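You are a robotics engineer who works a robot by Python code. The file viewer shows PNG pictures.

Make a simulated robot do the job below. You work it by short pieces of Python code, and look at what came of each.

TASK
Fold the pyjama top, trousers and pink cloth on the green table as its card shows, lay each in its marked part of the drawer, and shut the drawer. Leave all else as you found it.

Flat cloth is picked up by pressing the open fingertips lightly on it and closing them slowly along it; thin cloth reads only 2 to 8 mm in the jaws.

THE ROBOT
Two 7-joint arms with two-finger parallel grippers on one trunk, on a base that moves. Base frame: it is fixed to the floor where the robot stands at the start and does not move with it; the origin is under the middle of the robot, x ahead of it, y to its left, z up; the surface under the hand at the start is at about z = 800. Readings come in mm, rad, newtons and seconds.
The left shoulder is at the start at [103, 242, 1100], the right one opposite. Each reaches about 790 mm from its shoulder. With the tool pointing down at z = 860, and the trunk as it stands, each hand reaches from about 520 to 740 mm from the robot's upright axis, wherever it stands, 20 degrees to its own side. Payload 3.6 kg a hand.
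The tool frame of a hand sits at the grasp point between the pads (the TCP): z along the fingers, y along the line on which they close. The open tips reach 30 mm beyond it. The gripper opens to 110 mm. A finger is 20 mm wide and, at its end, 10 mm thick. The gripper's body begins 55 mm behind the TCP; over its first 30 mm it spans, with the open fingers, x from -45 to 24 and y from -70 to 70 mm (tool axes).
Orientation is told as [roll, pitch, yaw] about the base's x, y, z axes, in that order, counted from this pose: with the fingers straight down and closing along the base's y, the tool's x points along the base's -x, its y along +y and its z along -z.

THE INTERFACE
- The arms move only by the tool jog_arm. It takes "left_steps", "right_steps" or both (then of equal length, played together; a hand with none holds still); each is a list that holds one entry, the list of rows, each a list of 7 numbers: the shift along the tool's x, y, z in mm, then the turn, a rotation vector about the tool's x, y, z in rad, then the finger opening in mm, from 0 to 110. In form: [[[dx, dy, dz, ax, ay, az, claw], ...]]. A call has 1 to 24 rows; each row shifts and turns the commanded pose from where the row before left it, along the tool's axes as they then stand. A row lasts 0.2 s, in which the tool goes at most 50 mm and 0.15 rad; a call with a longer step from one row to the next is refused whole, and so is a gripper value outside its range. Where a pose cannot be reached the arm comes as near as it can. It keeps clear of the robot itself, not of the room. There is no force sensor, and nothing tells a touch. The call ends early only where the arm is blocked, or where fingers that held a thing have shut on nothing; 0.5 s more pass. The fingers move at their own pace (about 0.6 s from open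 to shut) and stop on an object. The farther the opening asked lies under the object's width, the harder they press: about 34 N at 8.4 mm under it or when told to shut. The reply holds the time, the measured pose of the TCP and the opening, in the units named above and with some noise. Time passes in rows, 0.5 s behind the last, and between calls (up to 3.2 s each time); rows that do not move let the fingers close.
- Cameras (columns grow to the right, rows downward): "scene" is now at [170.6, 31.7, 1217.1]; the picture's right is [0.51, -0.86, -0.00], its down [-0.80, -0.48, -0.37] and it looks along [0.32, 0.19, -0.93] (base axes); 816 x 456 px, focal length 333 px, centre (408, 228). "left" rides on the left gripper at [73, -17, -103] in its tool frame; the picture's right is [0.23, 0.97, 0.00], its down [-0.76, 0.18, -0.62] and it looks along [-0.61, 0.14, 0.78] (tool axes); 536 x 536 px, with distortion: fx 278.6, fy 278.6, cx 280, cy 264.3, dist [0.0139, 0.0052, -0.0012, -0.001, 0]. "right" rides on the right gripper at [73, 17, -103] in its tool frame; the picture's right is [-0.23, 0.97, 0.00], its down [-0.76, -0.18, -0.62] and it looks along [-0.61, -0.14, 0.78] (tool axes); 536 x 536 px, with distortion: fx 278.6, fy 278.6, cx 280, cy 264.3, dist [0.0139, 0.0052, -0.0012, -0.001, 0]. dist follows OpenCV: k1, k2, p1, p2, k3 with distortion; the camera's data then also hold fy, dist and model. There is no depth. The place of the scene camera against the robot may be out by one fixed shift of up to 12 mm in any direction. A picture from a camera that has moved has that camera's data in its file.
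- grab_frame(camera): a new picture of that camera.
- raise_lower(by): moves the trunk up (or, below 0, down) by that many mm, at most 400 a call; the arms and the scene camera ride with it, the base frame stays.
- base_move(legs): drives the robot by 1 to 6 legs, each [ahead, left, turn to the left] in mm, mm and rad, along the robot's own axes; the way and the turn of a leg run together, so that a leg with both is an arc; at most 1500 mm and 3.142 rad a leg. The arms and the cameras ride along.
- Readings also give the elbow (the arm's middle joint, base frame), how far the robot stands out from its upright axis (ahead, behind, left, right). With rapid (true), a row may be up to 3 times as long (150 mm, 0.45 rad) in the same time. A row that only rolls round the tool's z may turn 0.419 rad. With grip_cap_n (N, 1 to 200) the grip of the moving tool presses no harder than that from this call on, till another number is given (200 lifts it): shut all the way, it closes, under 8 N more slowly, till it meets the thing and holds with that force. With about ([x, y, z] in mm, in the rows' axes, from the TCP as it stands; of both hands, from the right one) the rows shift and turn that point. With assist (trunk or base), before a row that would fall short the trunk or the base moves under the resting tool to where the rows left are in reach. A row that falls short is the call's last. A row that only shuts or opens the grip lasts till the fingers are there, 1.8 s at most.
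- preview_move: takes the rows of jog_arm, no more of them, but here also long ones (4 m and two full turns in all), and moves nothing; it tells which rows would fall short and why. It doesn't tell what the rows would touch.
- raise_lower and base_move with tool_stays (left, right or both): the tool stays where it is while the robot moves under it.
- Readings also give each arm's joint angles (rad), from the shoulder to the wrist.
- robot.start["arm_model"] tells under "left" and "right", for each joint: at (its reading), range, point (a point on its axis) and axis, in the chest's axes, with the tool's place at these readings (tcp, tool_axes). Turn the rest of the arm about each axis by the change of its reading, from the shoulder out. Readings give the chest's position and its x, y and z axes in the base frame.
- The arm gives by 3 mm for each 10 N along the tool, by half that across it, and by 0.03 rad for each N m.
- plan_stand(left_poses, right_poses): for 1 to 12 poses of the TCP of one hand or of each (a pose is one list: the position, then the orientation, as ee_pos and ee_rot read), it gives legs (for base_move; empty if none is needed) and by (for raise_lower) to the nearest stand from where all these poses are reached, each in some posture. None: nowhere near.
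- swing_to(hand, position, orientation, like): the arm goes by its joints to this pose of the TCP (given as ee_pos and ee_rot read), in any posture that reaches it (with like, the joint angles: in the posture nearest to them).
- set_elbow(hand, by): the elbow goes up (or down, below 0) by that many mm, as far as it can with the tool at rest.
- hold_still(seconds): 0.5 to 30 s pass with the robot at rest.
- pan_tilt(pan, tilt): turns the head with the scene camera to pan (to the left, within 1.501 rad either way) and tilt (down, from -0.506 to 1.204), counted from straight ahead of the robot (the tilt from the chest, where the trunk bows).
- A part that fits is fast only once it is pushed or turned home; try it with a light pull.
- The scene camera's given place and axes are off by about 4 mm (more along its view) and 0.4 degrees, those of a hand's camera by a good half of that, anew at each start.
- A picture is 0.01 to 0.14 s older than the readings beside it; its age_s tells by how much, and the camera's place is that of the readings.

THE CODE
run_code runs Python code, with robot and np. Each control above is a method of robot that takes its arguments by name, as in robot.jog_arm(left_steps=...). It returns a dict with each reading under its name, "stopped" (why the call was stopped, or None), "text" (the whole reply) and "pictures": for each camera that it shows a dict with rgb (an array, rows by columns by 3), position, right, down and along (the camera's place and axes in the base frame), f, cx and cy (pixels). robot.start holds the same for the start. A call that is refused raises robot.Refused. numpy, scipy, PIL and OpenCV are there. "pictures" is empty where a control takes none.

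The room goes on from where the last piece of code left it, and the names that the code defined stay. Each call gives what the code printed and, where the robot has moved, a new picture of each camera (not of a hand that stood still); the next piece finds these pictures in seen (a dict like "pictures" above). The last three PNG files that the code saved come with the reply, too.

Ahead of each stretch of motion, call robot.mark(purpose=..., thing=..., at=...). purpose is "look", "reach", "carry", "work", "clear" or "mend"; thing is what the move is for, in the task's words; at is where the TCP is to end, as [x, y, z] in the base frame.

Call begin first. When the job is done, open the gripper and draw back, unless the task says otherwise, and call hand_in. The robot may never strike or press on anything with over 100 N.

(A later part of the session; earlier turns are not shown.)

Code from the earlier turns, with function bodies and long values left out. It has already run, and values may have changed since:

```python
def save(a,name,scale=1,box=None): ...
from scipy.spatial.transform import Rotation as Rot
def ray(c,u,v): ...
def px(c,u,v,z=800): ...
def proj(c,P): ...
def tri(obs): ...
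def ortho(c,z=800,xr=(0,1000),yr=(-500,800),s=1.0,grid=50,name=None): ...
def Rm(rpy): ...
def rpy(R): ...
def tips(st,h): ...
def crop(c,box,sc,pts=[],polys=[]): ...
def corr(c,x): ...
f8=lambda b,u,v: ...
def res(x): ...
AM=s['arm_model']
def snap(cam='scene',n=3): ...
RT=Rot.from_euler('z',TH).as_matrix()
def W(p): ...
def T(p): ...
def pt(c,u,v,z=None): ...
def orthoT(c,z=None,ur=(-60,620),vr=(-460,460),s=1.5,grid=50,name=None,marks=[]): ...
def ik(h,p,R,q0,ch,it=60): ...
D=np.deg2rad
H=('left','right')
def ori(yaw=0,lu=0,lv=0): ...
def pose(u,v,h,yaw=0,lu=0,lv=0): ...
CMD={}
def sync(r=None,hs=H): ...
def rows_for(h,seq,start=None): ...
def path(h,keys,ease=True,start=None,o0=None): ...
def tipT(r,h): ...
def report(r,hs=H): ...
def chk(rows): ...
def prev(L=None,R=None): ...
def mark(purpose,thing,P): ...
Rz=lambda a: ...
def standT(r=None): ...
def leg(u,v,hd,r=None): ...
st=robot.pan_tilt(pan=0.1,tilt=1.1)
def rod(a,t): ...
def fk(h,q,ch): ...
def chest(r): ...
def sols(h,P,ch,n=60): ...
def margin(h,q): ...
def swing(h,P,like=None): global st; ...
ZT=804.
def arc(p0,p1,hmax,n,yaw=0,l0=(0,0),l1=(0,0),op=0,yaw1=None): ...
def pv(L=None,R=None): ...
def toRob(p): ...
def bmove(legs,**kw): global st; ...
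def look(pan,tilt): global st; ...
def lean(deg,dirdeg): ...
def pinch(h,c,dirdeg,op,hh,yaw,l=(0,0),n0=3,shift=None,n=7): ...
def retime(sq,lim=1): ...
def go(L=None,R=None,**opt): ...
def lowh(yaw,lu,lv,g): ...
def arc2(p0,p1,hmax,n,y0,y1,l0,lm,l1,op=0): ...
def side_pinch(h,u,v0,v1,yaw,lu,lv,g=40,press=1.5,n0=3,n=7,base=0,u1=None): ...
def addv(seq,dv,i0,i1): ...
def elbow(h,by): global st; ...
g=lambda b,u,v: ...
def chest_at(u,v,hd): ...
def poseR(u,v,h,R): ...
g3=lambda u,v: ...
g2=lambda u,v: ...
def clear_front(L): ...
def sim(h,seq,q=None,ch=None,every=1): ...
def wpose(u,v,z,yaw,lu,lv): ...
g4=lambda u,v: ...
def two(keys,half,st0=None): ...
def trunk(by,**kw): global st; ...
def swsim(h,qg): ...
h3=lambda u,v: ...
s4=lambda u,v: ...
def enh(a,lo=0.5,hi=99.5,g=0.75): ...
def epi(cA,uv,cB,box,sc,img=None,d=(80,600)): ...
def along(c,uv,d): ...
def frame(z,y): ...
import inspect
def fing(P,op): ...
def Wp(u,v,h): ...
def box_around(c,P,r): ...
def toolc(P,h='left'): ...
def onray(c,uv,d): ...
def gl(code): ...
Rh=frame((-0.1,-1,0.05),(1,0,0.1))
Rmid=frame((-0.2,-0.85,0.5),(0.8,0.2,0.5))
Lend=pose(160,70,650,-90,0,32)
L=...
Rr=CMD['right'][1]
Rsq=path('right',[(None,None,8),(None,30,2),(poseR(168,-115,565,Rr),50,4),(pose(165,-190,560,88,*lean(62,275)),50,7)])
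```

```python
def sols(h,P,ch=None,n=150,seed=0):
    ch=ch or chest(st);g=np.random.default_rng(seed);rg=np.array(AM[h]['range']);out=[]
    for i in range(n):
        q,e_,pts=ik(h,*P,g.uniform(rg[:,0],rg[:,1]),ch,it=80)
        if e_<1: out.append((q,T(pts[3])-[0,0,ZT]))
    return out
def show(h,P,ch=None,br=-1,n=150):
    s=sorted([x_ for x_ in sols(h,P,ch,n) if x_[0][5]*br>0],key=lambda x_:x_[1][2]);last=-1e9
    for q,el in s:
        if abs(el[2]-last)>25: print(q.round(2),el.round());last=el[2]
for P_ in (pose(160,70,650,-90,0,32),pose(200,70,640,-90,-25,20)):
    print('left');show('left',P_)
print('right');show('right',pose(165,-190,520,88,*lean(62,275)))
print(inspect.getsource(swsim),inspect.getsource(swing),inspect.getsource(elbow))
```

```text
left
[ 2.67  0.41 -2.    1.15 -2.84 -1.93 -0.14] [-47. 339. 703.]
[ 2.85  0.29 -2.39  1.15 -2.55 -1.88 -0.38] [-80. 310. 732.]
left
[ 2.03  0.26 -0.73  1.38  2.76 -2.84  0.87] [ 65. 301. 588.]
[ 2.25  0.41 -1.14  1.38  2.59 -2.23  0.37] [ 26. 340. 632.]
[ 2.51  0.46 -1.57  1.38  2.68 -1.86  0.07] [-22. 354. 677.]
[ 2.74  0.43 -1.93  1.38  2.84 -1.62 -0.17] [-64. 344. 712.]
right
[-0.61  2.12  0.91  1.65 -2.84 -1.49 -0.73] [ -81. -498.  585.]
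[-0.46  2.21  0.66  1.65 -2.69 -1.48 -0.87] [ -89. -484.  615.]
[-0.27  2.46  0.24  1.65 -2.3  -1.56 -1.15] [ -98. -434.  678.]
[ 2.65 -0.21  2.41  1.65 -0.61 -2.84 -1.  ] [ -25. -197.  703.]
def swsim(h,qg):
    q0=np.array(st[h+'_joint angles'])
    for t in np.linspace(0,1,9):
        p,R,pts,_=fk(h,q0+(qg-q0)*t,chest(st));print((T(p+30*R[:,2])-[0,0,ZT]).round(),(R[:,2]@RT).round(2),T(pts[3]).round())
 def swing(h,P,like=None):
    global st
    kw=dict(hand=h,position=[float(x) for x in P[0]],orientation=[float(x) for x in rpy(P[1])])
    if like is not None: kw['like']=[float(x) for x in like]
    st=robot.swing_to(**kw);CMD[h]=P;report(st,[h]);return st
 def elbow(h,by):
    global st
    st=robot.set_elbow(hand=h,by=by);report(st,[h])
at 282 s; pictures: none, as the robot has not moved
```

```python
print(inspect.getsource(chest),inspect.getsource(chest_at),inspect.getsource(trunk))
c_=chest(st);ch2=(c_[0]+np.array([0,0,230.]),c_[1])
for P_ in (pose(160,70,650,-90,0,32),pose(170,70,650,-90,-20,20),pose(170,70,650,-90,0,0)):
    print('left');show('left',P_,ch2)
for P_ in (pose(165,-190,560,88,*lean(62,275)),pose(165,-100,520,88,*lean(45,275)),pose(165,-130,650,88,*lean(20,275))):
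    print('right');show('right',P_,ch2)
```

```text
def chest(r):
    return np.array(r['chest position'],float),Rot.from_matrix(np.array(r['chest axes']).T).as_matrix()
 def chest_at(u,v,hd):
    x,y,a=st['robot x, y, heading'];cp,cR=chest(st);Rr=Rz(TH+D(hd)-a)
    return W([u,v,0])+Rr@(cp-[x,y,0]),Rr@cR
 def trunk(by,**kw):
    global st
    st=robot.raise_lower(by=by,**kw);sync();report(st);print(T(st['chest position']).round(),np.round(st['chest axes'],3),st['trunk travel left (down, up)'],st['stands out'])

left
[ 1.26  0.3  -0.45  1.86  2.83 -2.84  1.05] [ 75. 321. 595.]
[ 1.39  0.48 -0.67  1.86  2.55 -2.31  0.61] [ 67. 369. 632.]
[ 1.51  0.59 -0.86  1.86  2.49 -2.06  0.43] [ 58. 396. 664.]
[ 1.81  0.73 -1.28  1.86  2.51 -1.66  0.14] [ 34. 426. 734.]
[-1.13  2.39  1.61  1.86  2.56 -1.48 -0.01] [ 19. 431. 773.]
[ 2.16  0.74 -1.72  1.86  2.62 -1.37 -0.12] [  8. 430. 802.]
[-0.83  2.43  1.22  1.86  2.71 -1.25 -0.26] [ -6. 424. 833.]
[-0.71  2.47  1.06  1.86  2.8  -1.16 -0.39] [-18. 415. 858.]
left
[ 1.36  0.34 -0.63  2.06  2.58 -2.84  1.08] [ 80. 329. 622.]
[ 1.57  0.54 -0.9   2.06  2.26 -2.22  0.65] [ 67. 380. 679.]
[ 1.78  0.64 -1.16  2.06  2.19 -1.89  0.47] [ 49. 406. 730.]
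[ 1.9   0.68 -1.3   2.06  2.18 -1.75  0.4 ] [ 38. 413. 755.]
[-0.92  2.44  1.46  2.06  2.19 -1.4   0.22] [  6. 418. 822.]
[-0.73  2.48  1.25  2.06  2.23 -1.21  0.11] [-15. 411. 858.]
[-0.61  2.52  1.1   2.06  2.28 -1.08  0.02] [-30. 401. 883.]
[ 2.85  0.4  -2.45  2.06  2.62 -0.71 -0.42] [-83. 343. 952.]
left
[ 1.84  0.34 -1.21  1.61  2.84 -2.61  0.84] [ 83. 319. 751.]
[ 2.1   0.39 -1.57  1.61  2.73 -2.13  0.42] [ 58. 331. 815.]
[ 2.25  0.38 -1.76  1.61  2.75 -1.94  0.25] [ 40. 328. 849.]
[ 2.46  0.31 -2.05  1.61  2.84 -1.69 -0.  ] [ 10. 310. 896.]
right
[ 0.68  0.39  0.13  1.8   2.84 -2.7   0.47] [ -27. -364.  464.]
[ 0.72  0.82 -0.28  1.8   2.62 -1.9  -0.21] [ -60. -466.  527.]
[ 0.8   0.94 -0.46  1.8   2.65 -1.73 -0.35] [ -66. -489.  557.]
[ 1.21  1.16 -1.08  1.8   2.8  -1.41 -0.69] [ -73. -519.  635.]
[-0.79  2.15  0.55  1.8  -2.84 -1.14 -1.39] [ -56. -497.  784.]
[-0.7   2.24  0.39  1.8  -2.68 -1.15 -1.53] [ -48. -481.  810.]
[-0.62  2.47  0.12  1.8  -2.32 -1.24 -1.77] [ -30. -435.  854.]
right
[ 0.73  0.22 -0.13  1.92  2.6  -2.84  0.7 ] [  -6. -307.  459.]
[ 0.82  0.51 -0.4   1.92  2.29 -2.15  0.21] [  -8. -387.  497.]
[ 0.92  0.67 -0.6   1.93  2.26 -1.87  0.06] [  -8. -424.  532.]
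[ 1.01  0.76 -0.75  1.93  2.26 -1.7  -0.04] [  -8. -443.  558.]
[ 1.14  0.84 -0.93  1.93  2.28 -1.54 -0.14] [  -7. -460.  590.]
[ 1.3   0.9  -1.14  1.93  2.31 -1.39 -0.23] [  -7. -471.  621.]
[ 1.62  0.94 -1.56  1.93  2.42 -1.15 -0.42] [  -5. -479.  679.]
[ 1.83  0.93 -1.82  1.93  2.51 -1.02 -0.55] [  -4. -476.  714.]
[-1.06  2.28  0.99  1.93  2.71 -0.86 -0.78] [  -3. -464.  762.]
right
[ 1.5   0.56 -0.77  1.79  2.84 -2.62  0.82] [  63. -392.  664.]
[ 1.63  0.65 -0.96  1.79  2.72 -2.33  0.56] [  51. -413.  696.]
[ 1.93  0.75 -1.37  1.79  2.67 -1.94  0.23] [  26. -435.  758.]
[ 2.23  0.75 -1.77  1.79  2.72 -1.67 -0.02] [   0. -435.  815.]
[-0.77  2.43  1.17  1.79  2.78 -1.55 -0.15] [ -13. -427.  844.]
at 282 s; pictures: none, as the robot has not moved
```

```python
Lend=pose(165,60,470,-90,-15,32)
L=path('left',[(poseR(196,-40,500,Rmid),None,5),(poseR(185,0,520,Rh),None,6),(pose(172,38,505,-90,-8,58),None,4),(Lend,None,4)])
Rsq=path('right',[(None,None,7),(None,34,2),(pose(152,-105,515,72,*lean(58,286)),50,3),(pose(160,-200,390,88,*lean(52,268)),50,7)])
ok=pv(L=L,R=Rsq);print(ok)
sim('left',L,every=3);sim('right',Rsq[8:],every=2)
if ok:
    mark('work','trousers',Lend);go(L=L,R=Rsq)
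```

```text
True
0 [ 0.76 -0.26 -0.21  1.28  2.81 -1.61 -1.93] 0.1 [  -4.  153. 1044.] [ 259.   71. 1134.]
3 [ 0.83  0.08 -0.47  1.51  2.78 -1.23 -1.7 ] 0.0 [  16.  253. 1047.] [ 243.  129. 1177.]
6 [ 0.99  0.39 -0.67  1.68  2.76 -0.97 -1.38] 0.0 [  33.  342. 1096.] [ 225.  175. 1232.]
9 [ 1.24  0.62 -0.87  1.77  2.76 -0.89 -0.97] 0.0 [  37.  404. 1169.] [ 210.  209. 1295.]
12 [ 1.71  0.84 -1.28  1.87  2.71 -0.87 -0.63] 0.1 [  14.  455. 1281.] [ 176.  232. 1371.]
15 [ 2.19  0.84 -1.64  1.92  2.58 -1.03 -0.28] 0.0 [ -15.  454. 1374.] [ 137.  216. 1438.]
18 [ 2.38  0.74 -1.8   1.96  2.46 -1.19 -0.06] 0.0 [ -22.  430. 1421.] [ 111.  175. 1453.]
0 [ 1.47  0.45 -0.55  1.55  2.84 -2.06  0.82] 0.3 [  75. -364. 1230.] [ 216. -243. 1452.]
2 [ 1.41  0.49 -0.49  1.61  2.84 -2.15  0.84] 1.7 [  67. -378. 1216.] [ 207. -267. 1444.]
4 [ 1.37  0.63 -0.52  1.68  2.84 -2.11  0.66] 0.9 [  45. -415. 1210.] [ 196. -298. 1427.]
6 [ 1.22  0.63 -0.36  1.76  2.81 -2.25  0.62] 0.1 [  32. -420. 1175.] [ 183. -324. 1403.]
8 [ 1.04  0.61 -0.18  1.84  2.79 -2.4   0.58] 0.0 [  16. -418. 1134.] [ 169. -349. 1370.]
10 [ 0.86  0.56 -0.    1.91  2.78 -2.56  0.49] 0.0 [  -7. -410. 1092.] [ 154. -373. 1329.]
left tip [162.5  60.1 472.3] open 4.8 err [-2.3 -0.6  2.8] [0.021 0.023 0.022] q [ 1.85  0.68 -1.12  1.95  2.35 -1.76  0.37] elb [  39.  416. 1322.]
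right tip [ 159.5 -199.7  390.1] open 50.0 err [-0.6  0.4  0.2] [-0.004 -0.003 -0.001] q [ 0.88  0.74 -0.14  1.92  2.64 -2.22  0.22] elb [ -25. -450. 1116.]
["left joints allow a turn about the tool's z of: [4.014, -3.491]", "right joints allow a turn about the tool's z of: [3.491, -3.491]"]
at 288 s; pictures: scene, right, left
```

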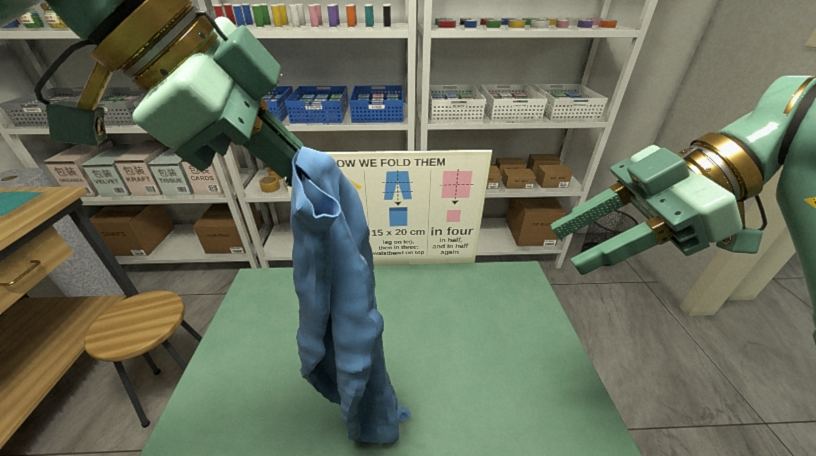

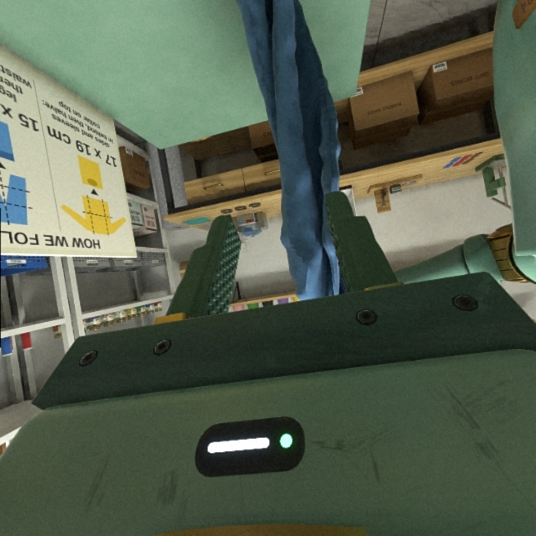

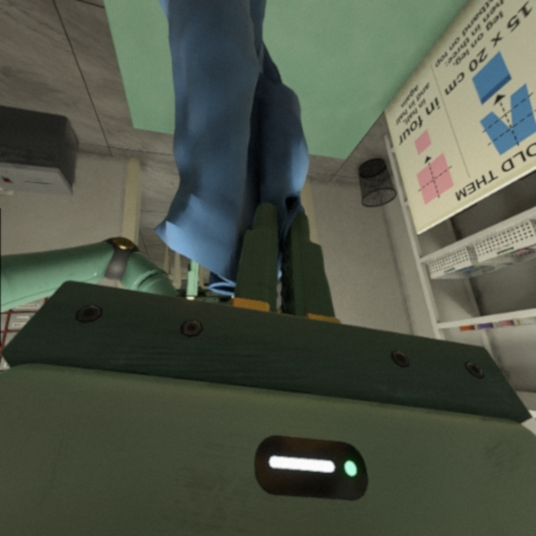

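```python
cs0=snap('scene',3)
mark('work','trousers',CMD['left'][0]+[0,0,190])
trunk(190)
cs=snap('scene',4);cl=snap('left',3);cr=snap('right',3)
save(np.hstack([enh(crop(cs0,(260,110,420,330),4)),enh(crop(cs,(260,110,420,330),4))]),'a.png')
save(cs,'s.png',2)
```

```text
left tip [162.8  60.1 661.2] open 4.8 err [0. 0. 0.] [0. 0. 0.] q [ 1.82  0.67 -1.22  1.86  2.33 -1.68  0.24] elb [  11.  413. 1524.]
right tip [ 160.1 -199.7  579.5] open 50.0 err [0. 0. 0.] [0. 0. 0.] q [ 1.04  0.99 -0.61  1.8   2.6  -1.78 -0.2 ] elb [ -68. -494. 1377.]
[-260.   -2. 1451.] [[ 0.985  0.171 -0.013]
 [-0.171  0.985  0.   ]
 [ 0.013  0.002  1.   ]] [-566.0, 197.0] [480.0, 290.0, 490.0, 570.0]
at 294 s; pictures: scene, right, left, a.png, s.png
```

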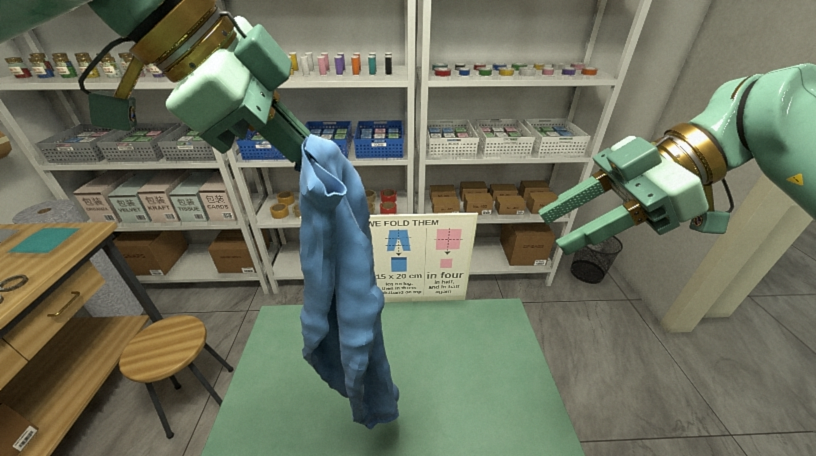

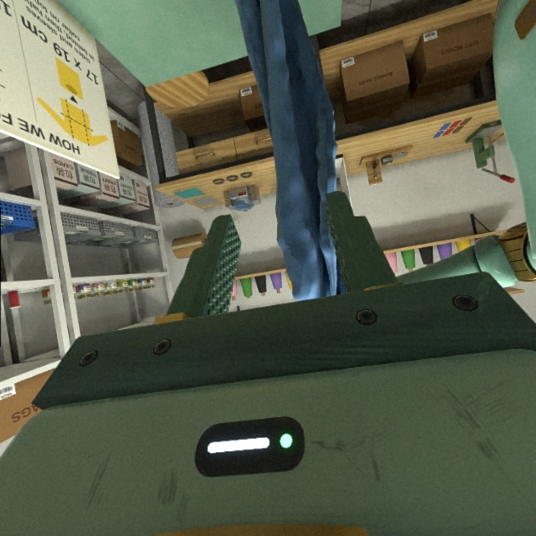

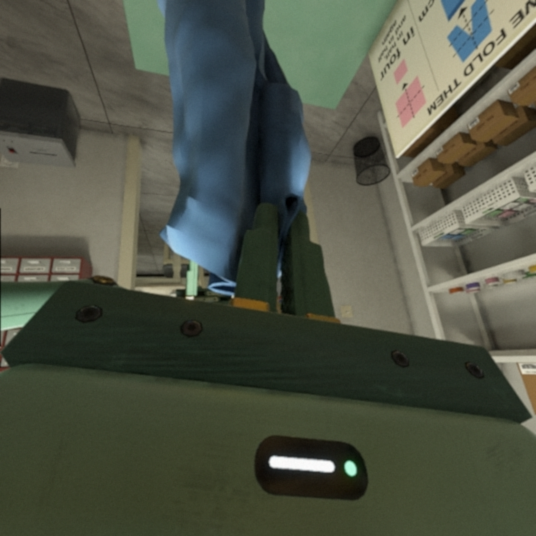

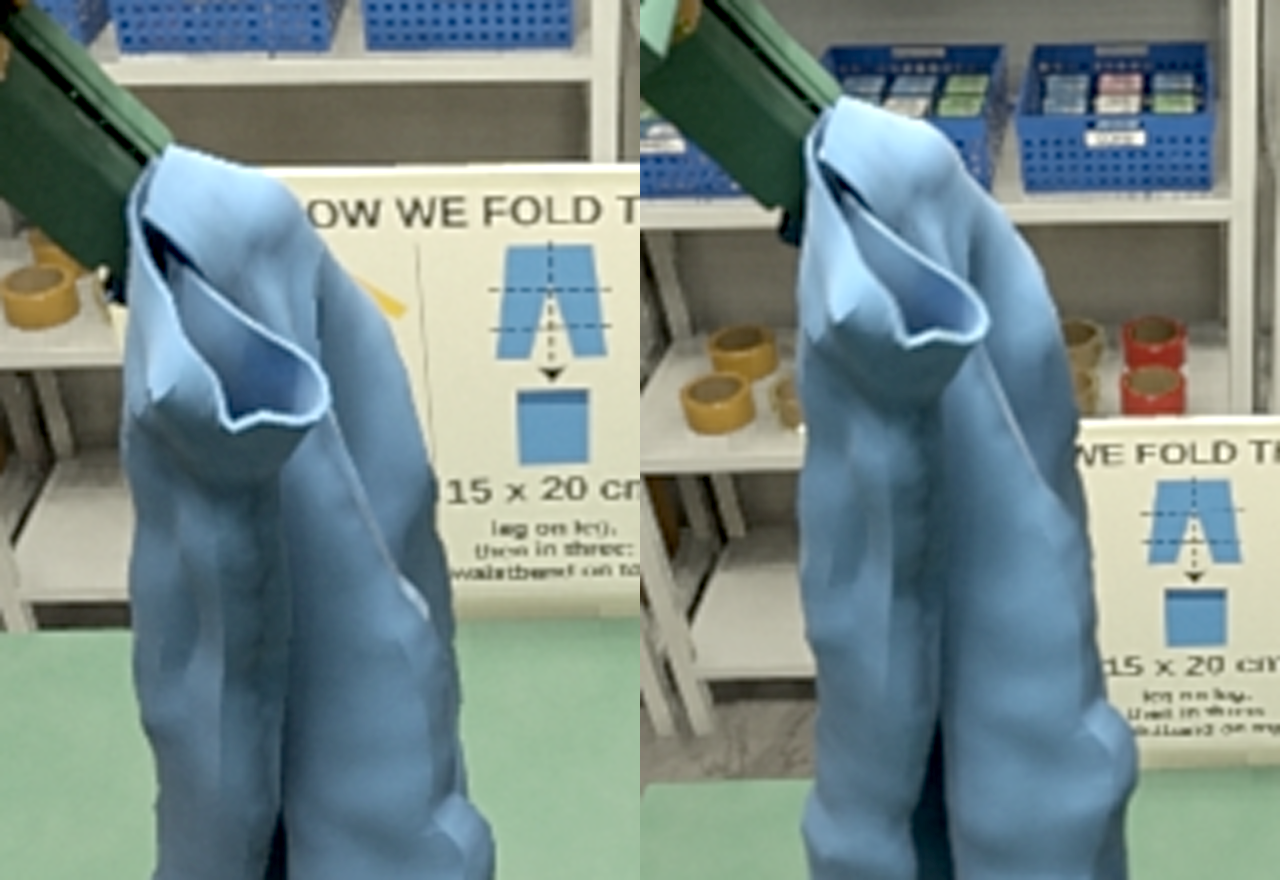

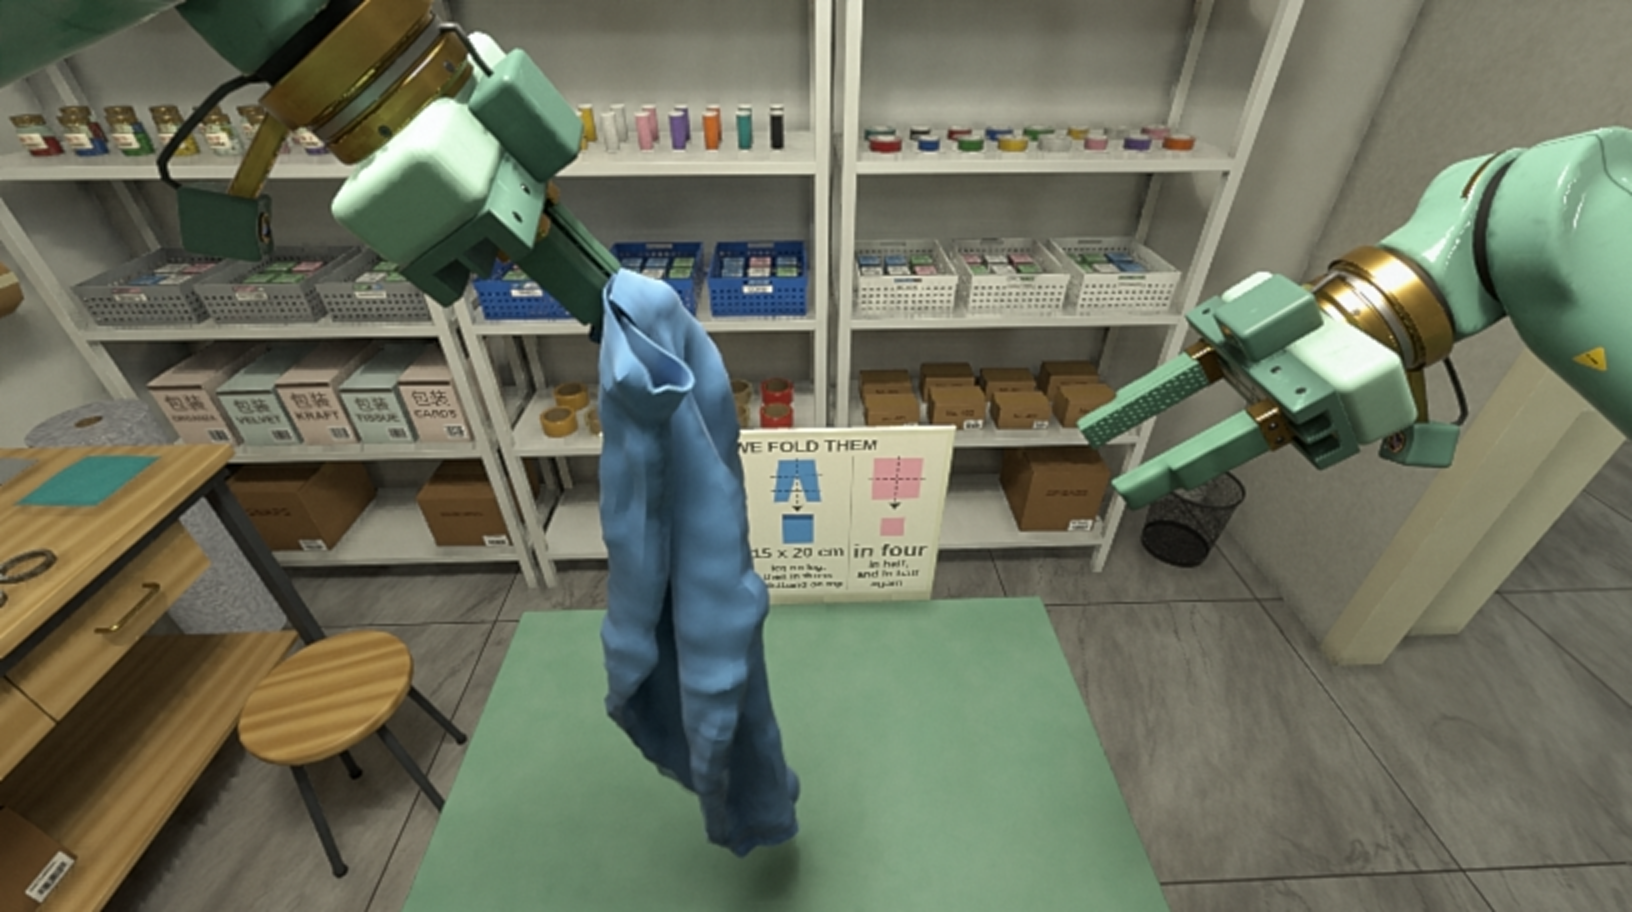

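```python
cs=snap('scene',8);cl=snap('left',8);cr=snap('right',6)
bs=(285,120,385,240)
save(enh(crop(cs,bs,9)),'s.png')
bl=(140,170,320,320)
a=np.ascontiguousarray(enh(crop(cl,bl,6)))
for uv in((326,196),(346,191),(307,191)):
    a=epi(cs,uv,cl,bl,6,img=a,d=(220,400))
save(a,'l.png')
br=(240,140,380,320)
a=np.ascontiguousarray(enh(crop(cr,br,6)))
for uv in((326,196),(346,191),(307,191)):
    a=epi(cs,uv,cr,br,6,img=a,d=(220,400))
save(a,'r.png')
print(T(np.array(cs['position']))-[0,0,ZT])
```

```text
[-150.36532546  -13.16611101  810.29188647]
at 294 s; pictures: s.png, l.png, r.png
```

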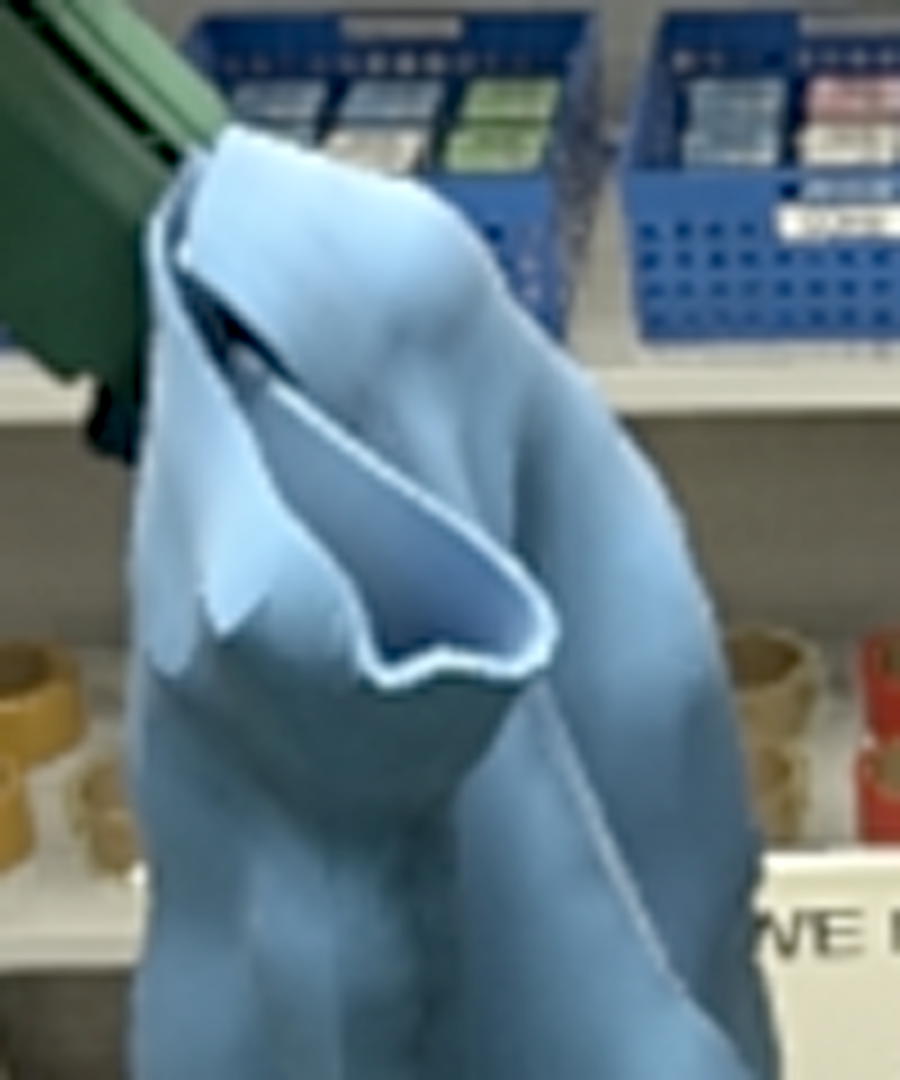

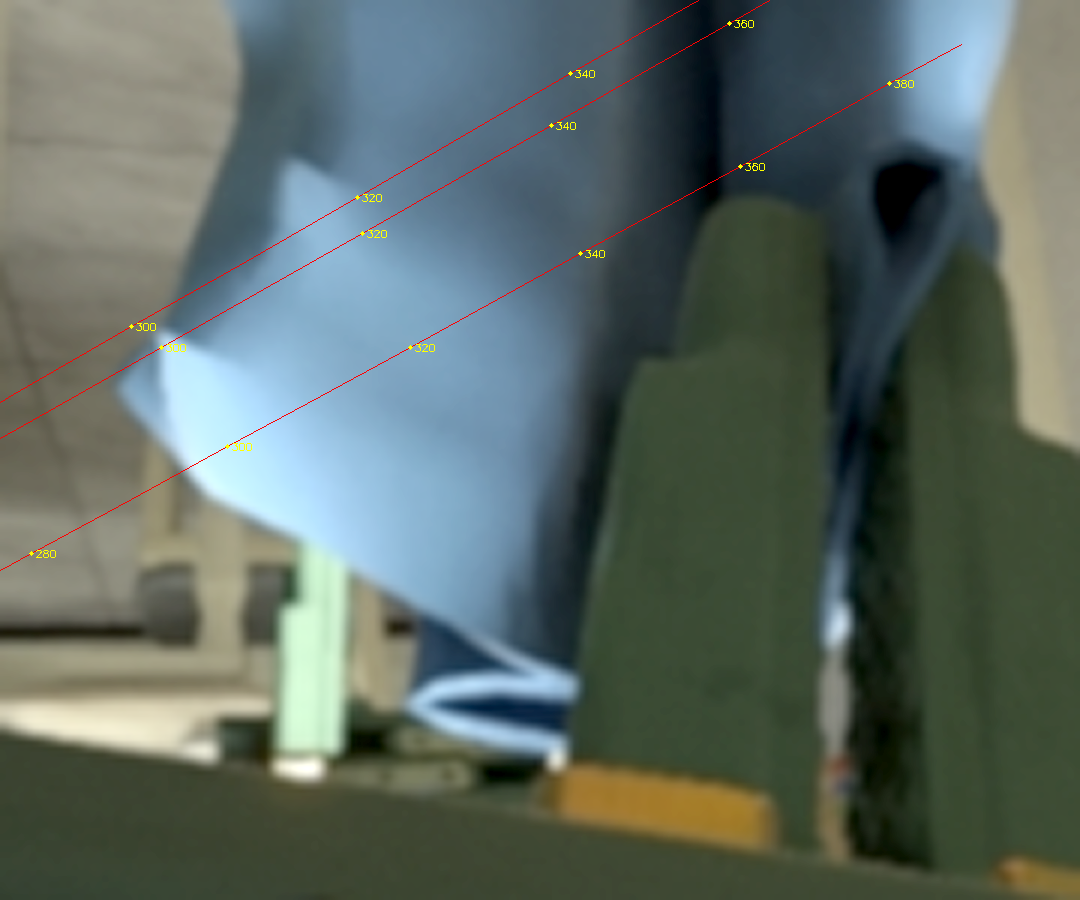

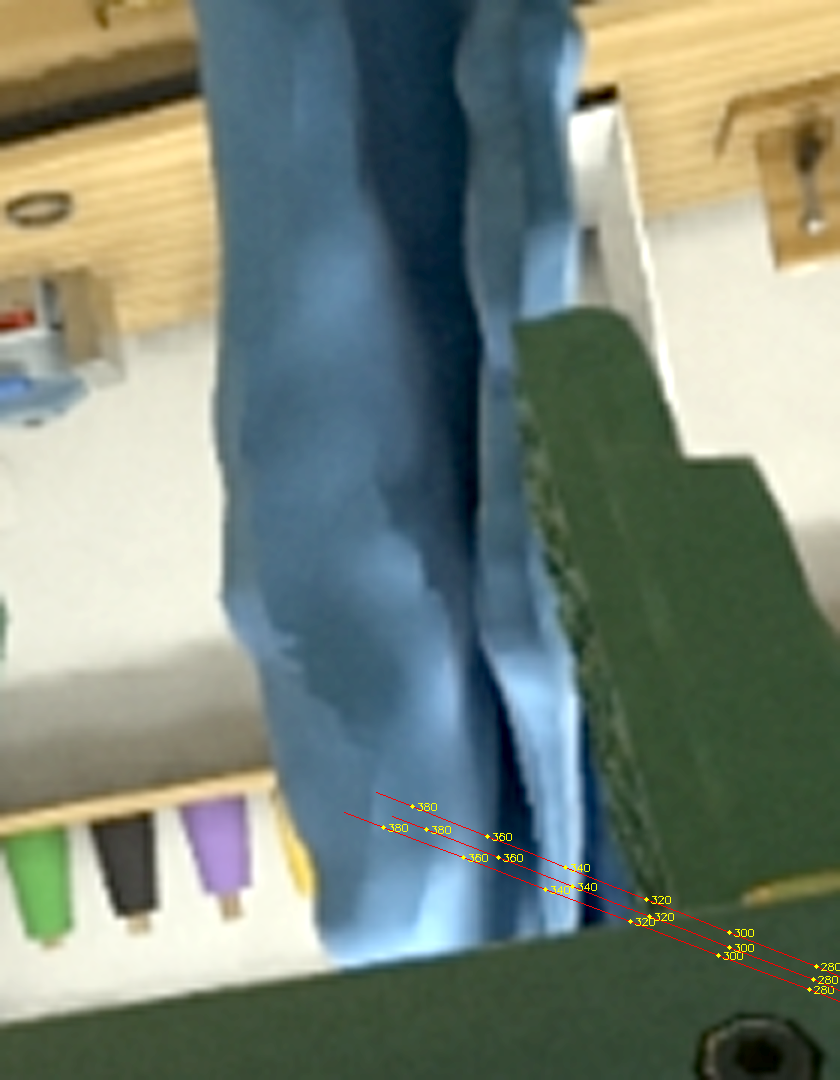

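```python
def sp(x_,y_): return (285+x_/9-.5,120+y_/9-.5)
def lp(x_,y_): return (140+x_/6-.5,170+y_/6-.5)
for nm,s_,l_ in(('kink',(385,685),(160,330)),('kink b',(385,685),(120,385)),('right bulge',(550,640),(120,385)),('left spike',(222,635),(292,158)),('left spike b',(222,635),(160,330)),('spike2',(175,675),(292,158)),('fold',(185,265),(410,705)),('leftedge',(340,570),(205,492))):
    p_,res=tri([(cs,*sp(*s_)),(cl,*lp(*l_))]);print(nm,(T(p_)-[0,0,ZT]).round(),res)
pL,RL=np.array(st['left_ee_pos']),Rm(st['left_ee_rot'])
save(enh(crop(cs,(230,80,385,240),6,polys=fing((pL,RL),5))),'s.png')
```

```text
kink [104.  46. 661.] [array([-0.5,  1. ]), array([1.2, 1.7])]
kink b [100.  45. 664.] [array([ 0.1, -0.2]), array([-0.2, -0.3])]
right bulge [101.  31. 663.] [array([-2.2,  5.2]), array([5. , 7.6])]
left spike [116.  66. 657.] [array([-1.6,  3.2]), array([3.9, 6.1])]
left spike b [105.  60. 667.] [array([-0. ,  0.1]), array([0.1, 0.2])]
spike2 [115.  69. 657.] [array([-0.2,  0.4]), array([0.5, 0.8])]
fold [122.  62. 698.] [array([ 0.1, -0.8]), array([-0.6, -1.2])]
leftedge [106.  48. 674.] [array([ 0.5, -1.5]), array([-1.5, -2.3])]
at 294 s; pictures: s.png
```

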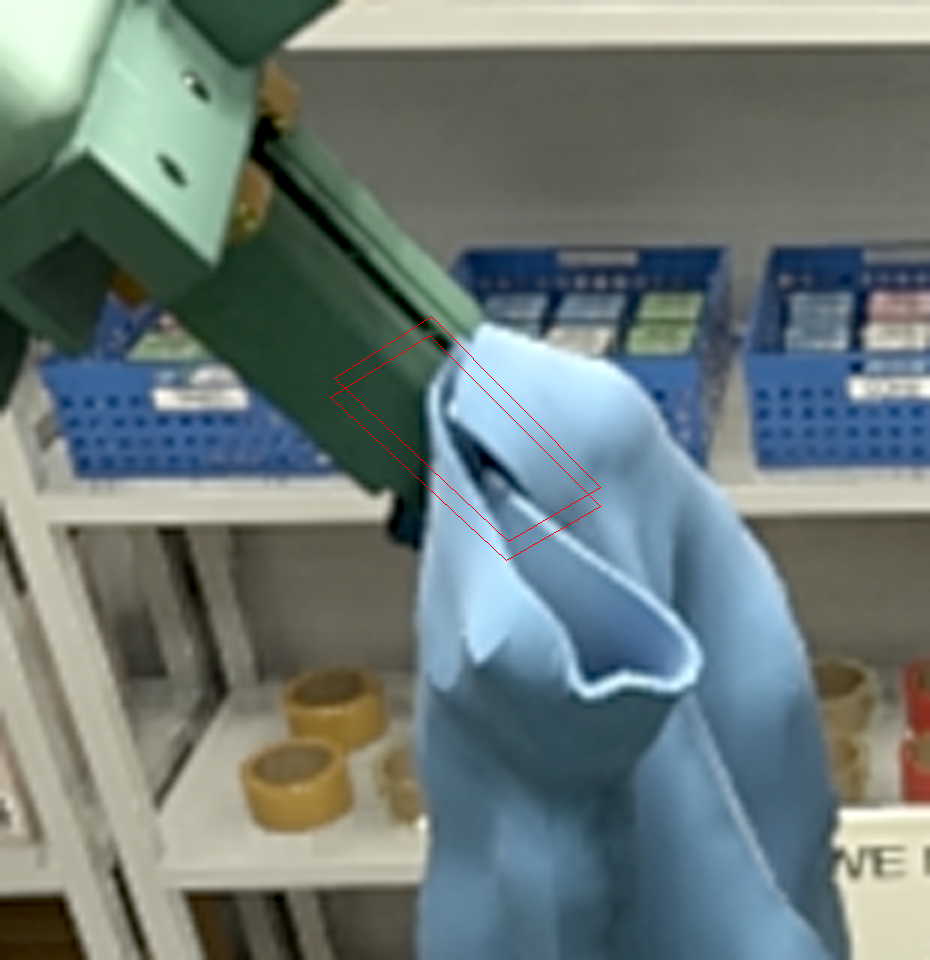

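```python
from scipy.spatial import cKDTree
def boxpts(lo,hi,s=8):
    g_=[np.linspace(l_,h_,max(2,int(np.ceil((h_-l_)/s))+1)) for l_,h_ in zip(lo,hi)]
    return np.stack(np.meshgrid(*g_,indexing='ij'),-1).reshape(-1,3)
def grip_pts(h,P,op):
    cy=-17 if h=='left' else 17
    b_=[boxpts((-45,-70,-85),(24,70,-55)),boxpts((-55,-62,-150),(35,62,-85)),boxpts((50,cy-22,-130),(98,cy+22,-92)),boxpts((-45,-45,-230),(45,45,-150),12),
        boxpts((-10,op/2,-55),(10,op/2+13,30),5),boxpts((-10,-op/2-13,-55),(10,-op/2,30),5)]
    return P[0]+np.vstack(b_)@P[1].T
def clear(PL,oL,PR,oR): return cKDTree(grip_pts('left',PL,oL)).query(grip_pts('right',PR,oR))[0].min()
eg=np.array([107,42,671.])
for ln,dr,yw in((47,202,10),(55,215,20),(55,227,30),(65,205,15),(65,215,25),(70,200,10),(60,235,35),(75,210,20)):
    Rr=ori(yw,*lean(ln,dr));z_=Rr[:,2]@RT;P_=poseR(*(eg+22*z_),Rr)
    print(ln,dr,yw,z_.round(2),(Rr[:,1]@RT).round(2),clear((pL,RL),5,P_,48).round(),ik('right',*P_,st['right_joint angles'],chest(st),200)[0].round(2))
```

```text
47 202 10 [ 0.68  0.27 -0.68] [-0.23  0.96  0.15] 1.0 [ 1.95  0.24 -1.32  2.09  1.87 -1.97  2.33]
55 215 20 [ 0.67  0.47 -0.57] [-0.43  0.88  0.21] 3.0 [ 1.75  0.33 -1.2   2.22  1.62 -1.86  2.12]
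55 227 30 [ 0.56  0.6  -0.57] [-0.59  0.77  0.24] 9.0 [ 1.66  0.4  -1.13  2.22  1.6  -1.66  1.81]
65 205 15 [ 0.82  0.38 -0.42] [-0.35  0.92  0.16] 11.0 [ 1.67  0.22 -1.21  2.3   1.51 -2.21  2.38]
65 215 25 [ 0.74  0.52 -0.42] [-0.5   0.85  0.16] 16.0 [ 1.58  0.31 -1.14  2.33  1.39 -1.96  2.06]
70 200 10 [ 0.88  0.32 -0.34] [-0.28  0.95  0.16] 15.0 [ 1.57  0.14 -1.2   2.31  1.5  -2.5   2.55]
60 235 35 [ 0.5   0.71 -0.5 ] [-0.67  0.68  0.3 ] 11.0 [ 1.53  0.45 -1.05  2.25  1.52 -1.5   1.62]
75 210 20 [ 0.84  0.48 -0.26] [-0.45  0.88  0.17] 21.0 [ 1.34  0.19 -1.08  2.4   1.15 -2.21  2.09]
at 294 s; pictures: none, as the robot has not moved
```

```python
for lu_,lv_,yl in((10,35,-90),(20,32,-90),(15,42,-90),(20,32,-100),(5,45,-90)):
    PL=pose(160,60,655,yl,lu_,lv_);q,e_,_=ik('left',*PL,st['left_joint angles'],chest(st),200)
    out=[]
    for ln,dr,yw in((47,202,10),(55,215,20),(62,210,15)):
        Rr=ori(yw,*lean(ln,dr));z_=Rr[:,2]@RT;P_=poseR(*(eg+[0,0,-4]+22*z_),Rr);out.append(clear(PL,5,P_,48).round())
    print(lu_,lv_,yl,q.round(2),round(e_,1),out)
for ln,dr,yw in((55,215,20),):
    Rr=ori(yw,*lean(ln,dr));z_=Rr[:,2]@RT
    show('right',poseR(*(eg-45*z_),Rr))
```

```text
10 35 -90 [ 1.77  0.58 -1.24  1.51  2.78 -1.89  0.13] 0.1 [np.float64(23.0), np.float64(22.0), np.float64(24.0)]
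20 32 -90 [ 1.5   0.38 -0.8   1.35  2.84 -2.43  0.57] 24.8 [np.float64(23.0), np.float64(24.0), np.float64(25.0)]
15 42 -90 [ 1.66  0.59 -1.15  1.48  2.83 -1.88  0.09] 0.5 [np.float64(23.0), np.float64(24.0), np.float64(26.0)]
20 32 -100 [ 1.49  0.37 -0.78  1.35  2.84 -2.45  0.41] 24.5 [np.float64(24.0), np.float64(25.0), np.float64(27.0)]
5 45 -90 [ 1.65  0.68 -1.14  1.66  2.64 -1.67  0.01] 0.0 [np.float64(18.0), np.float64(23.0), np.float64(24.0)]
[ 1.49  0.1  -0.75  2.33  2.27 -2.84  2.65] [  73. -255.  640.]
[ 1.59  0.2  -0.83  2.33  2.06 -2.49  2.43] [  70. -284.  670.]
[ 1.7   0.29 -0.93  2.33  1.96 -2.26  2.33] [  62. -309.  701.]
[ 1.98  0.43 -1.19  2.33  1.84 -1.81  2.2 ] [  28. -350.  771.]
[ 2.17  0.49 -1.37  2.33  1.79 -1.57  2.15] [  -2. -364.  813.]
[ 2.89  0.39 -2.04  2.33  1.69 -0.72  2.  ] [-149. -339.  932.]
at 294 s; pictures: none, as the robot has not moved
```

```python
sync()
PL=pose(178,40,640,-90,6,40)
eg2=eg+[14,-18,-16]
Rr=ori(20,*lean(55,215));z_=Rr[:,2]@RT
PR=poseR(*(eg2-40*z_),Rr)
L=path('left',[(PL,None,6)])
Rsq=path('right',[(pose(115,-110,640,55,*lean(54,242)),50,5),(PR,48,6)])
sim('left',L[-1:]);sim('right',Rsq,every=2)
ok=pv(L=L,R=Rsq);print(ok,[clear(L[min(i,len(L)-1)][0],5,Rsq[i][0],50).round() for i in range(len(Rsq))])
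if ok:
    mark('reach','trousers',poseR(*(eg2+22*z_),Rr));go(L=L,R=Rsq)
    cs=snap('scene',5);cl=snap('left',5);cr=snap('right',5)
```

```text
0 [ 1.69  0.57 -1.2   1.54  2.63 -1.73  0.03] 0.0 [  34.  386. 1491.] [ 199.  181. 1611.]
0 [ 1.05  1.02 -0.6   1.92  2.51 -1.65 -0.07] 0.0 [ -74. -500. 1381.] [ 126. -355. 1532.]
2 [ 1.12  1.04 -0.62  2.14  2.3  -1.46  0.28] 0.0 [ -75. -504. 1396.] [  75. -315. 1555.]
4 [ 1.28  1.   -0.72  2.3   2.06 -1.41  0.74] 0.1 [ -56. -495. 1417.] [  31. -267. 1573.]
6 [ 1.47  0.87 -0.86  2.39  1.88 -1.5   1.23] 0.1 [ -21. -468. 1446.] [  -3. -216. 1587.]
8 [ 1.68  0.7  -1.02  2.42  1.78 -1.65  1.71] 0.1 [  13. -424. 1492.] [ -32. -159. 1599.]
10 [ 1.88  0.49 -1.18  2.36  1.77 -1.8   2.14] 0.1 [  32. -368. 1545.] [ -53.  -98. 1608.]
True [np.float64(228.0), np.float64(204.0), np.float64(181.0), np.float64(160.0), np.float64(141.0), np.float64(126.0), np.float64(113.0), np.float64(102.0), np.float64(93.0), np.float64(76.0), np.float64(61.0)]
left tip [177.3  40.6 641. ] open 4.8 err [-0.6  0.7  0.9] [-0.005 -0.    -0.001] q [ 1.68  0.57 -1.19  1.55  2.63 -1.73  0.04] elb [  34.  387. 1489.]
right tip [ 94.7   5.2 678.9] open 47.0 err [0.5 0.1 0.8] [ 0.005 -0.001 -0.006] q [ 1.88  0.49 -1.18  2.36  1.77 -1.8   2.15] elb [  32. -367. 1547.]
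["left joints allow a turn about the tool's z of: [3.84, -3.316]", "right joints allow a turn about the tool's z of: [0.873, -5.411]"]
at 298 s; pictures: scene, right, left
```

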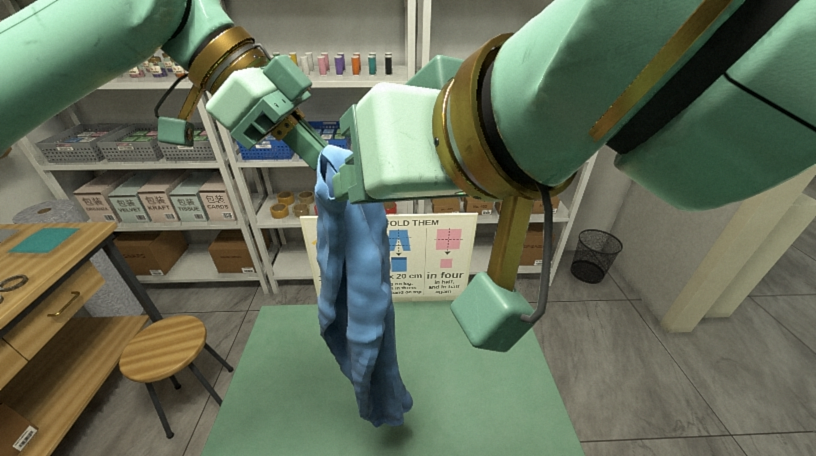

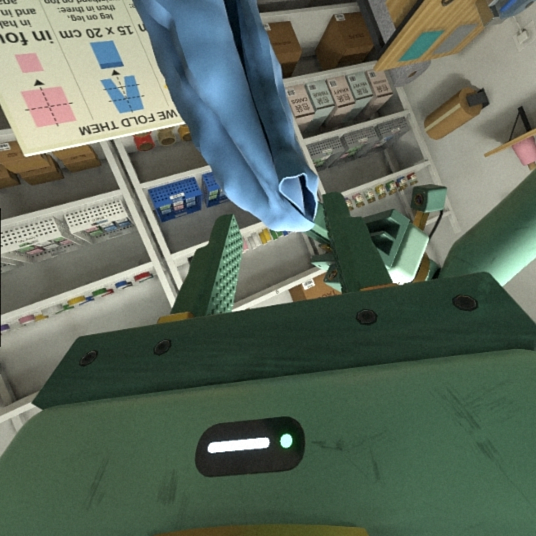

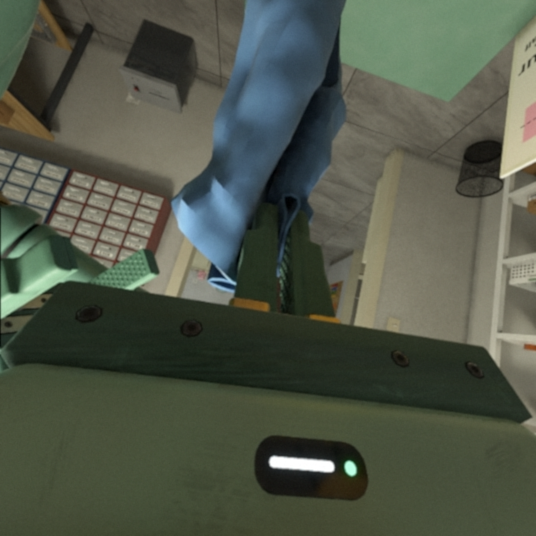

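```python
br=(250,140,350,250);bl=(150,160,290,310)
save(enh(crop(cr,br,9)),'r.png')
a=np.ascontiguousarray(enh(crop(cl,bl,7)))
for uv in((304,174),(280,187),(300,210)):
    a=epi(cr,uv,cl,bl,7,img=a,d=(140,260))
save(a,'l.png')
```

```text
at 298 s; pictures: r.png, l.png
```

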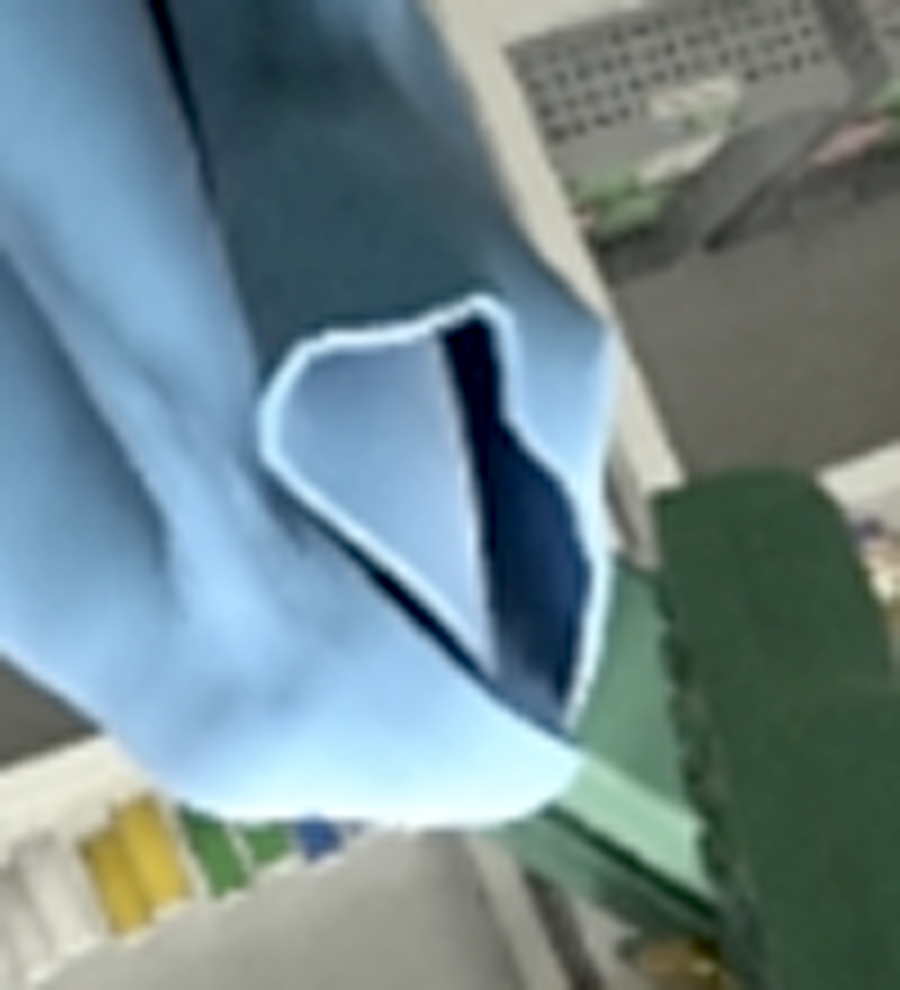

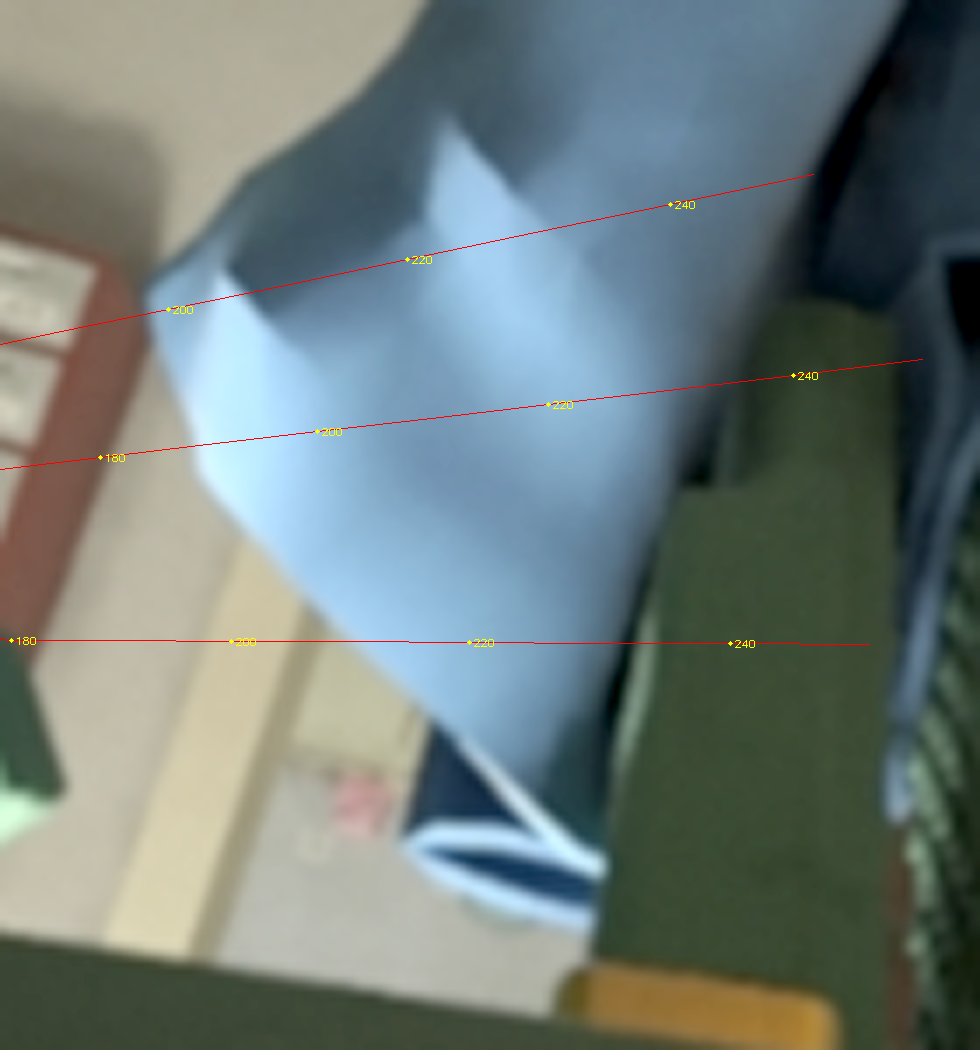

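```python
for nm,uv,d in(('kink',(303,173),198),('bulge',(279.5,187),190),('bulge2',(284,178),193),('left edge',(314,195),197),('inner',(300,210),207),('spike',(317,177),205),('S1 flap tip',(314,224),215)):
    P_=onray(cr,uv,d);print(nm,toolc(P_,'right'),(T(P_)-[0,0,ZT]).round())
print(tri([(cr,314,224),(cl,150+405/7,160+845/7)]))
P_=tri([(cr,314,224),(cl,150+405/7,160+845/7)])[0];print(toolc(P_,'right'),(T(P_)-[0,0,ZT]).round())
print('left tip',toolc(Wp(*tipT(st,'left')),'right'))
```

```text
kink [ 3.3 17.  82.6] [121.  44. 650.]
bulge [ 1.5  0.3 72.4] [122.  25. 654.]
bulge2 [ 4.9  4.2 77.3] [122.  31. 649.]
left edge [-10.6  21.6  75.5] [123.  47. 666.]
inner [-22.3  10.   80.7] [138.  40. 670.]
spike [-3.4 25.9 87.2] [124.  55. 655.]
S1 flap tip [-36.8  18.2  81.9] [144.  49. 682.]
(array([ 406.62799066,  234.49765176, 1486.75219064]), [array([0.3, 1.2]), array([ 0.3, -2.1])])
[-41.3  18.3  87.6] [151.  52. 683.]
left tip [-23.2 -12.4 123.9]
at 298 s; pictures: none, as the robot has not moved
```

```python
sync()
pR,RR_=CMD['right'];Rn=RR_@Rot.from_rotvec([0,0,D(22)]).as_matrix()
Pg=(pR+Rn@np.array([-1,12,69.]),Rn);Pp=(pR+Rn@np.array([-1,12,36.]),Rn)
Rsq=path('right',[(Pp,40,3),(Pg,38,3)])
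print(clear(CMD['left'],5,Pg,38))
if pv(R=Rsq):
    mark('reach','trousers',Pg);go(R=Rsq)
    cl=snap('left',4);cr=snap('right',4)
    save(np.hstack([enh(crop(cr,(190,150,370,330),5)),enh(crop(cl,(130,150,310,330),5))]),'a.png')
```

```text
13.949473076731824
right tip [138.9  47.7 645.6] open 37.0 err [-1.   0.3 -0.4] [-0.003  0.     0.002] q [ 1.75  0.37 -1.26  2.21  1.55 -1.76  2.44] elb [  56. -330. 1511.]
["right joints allow a turn about the tool's z of: [0.524, -5.411]"]
at 300 s; pictures: scene, right, a.png
```

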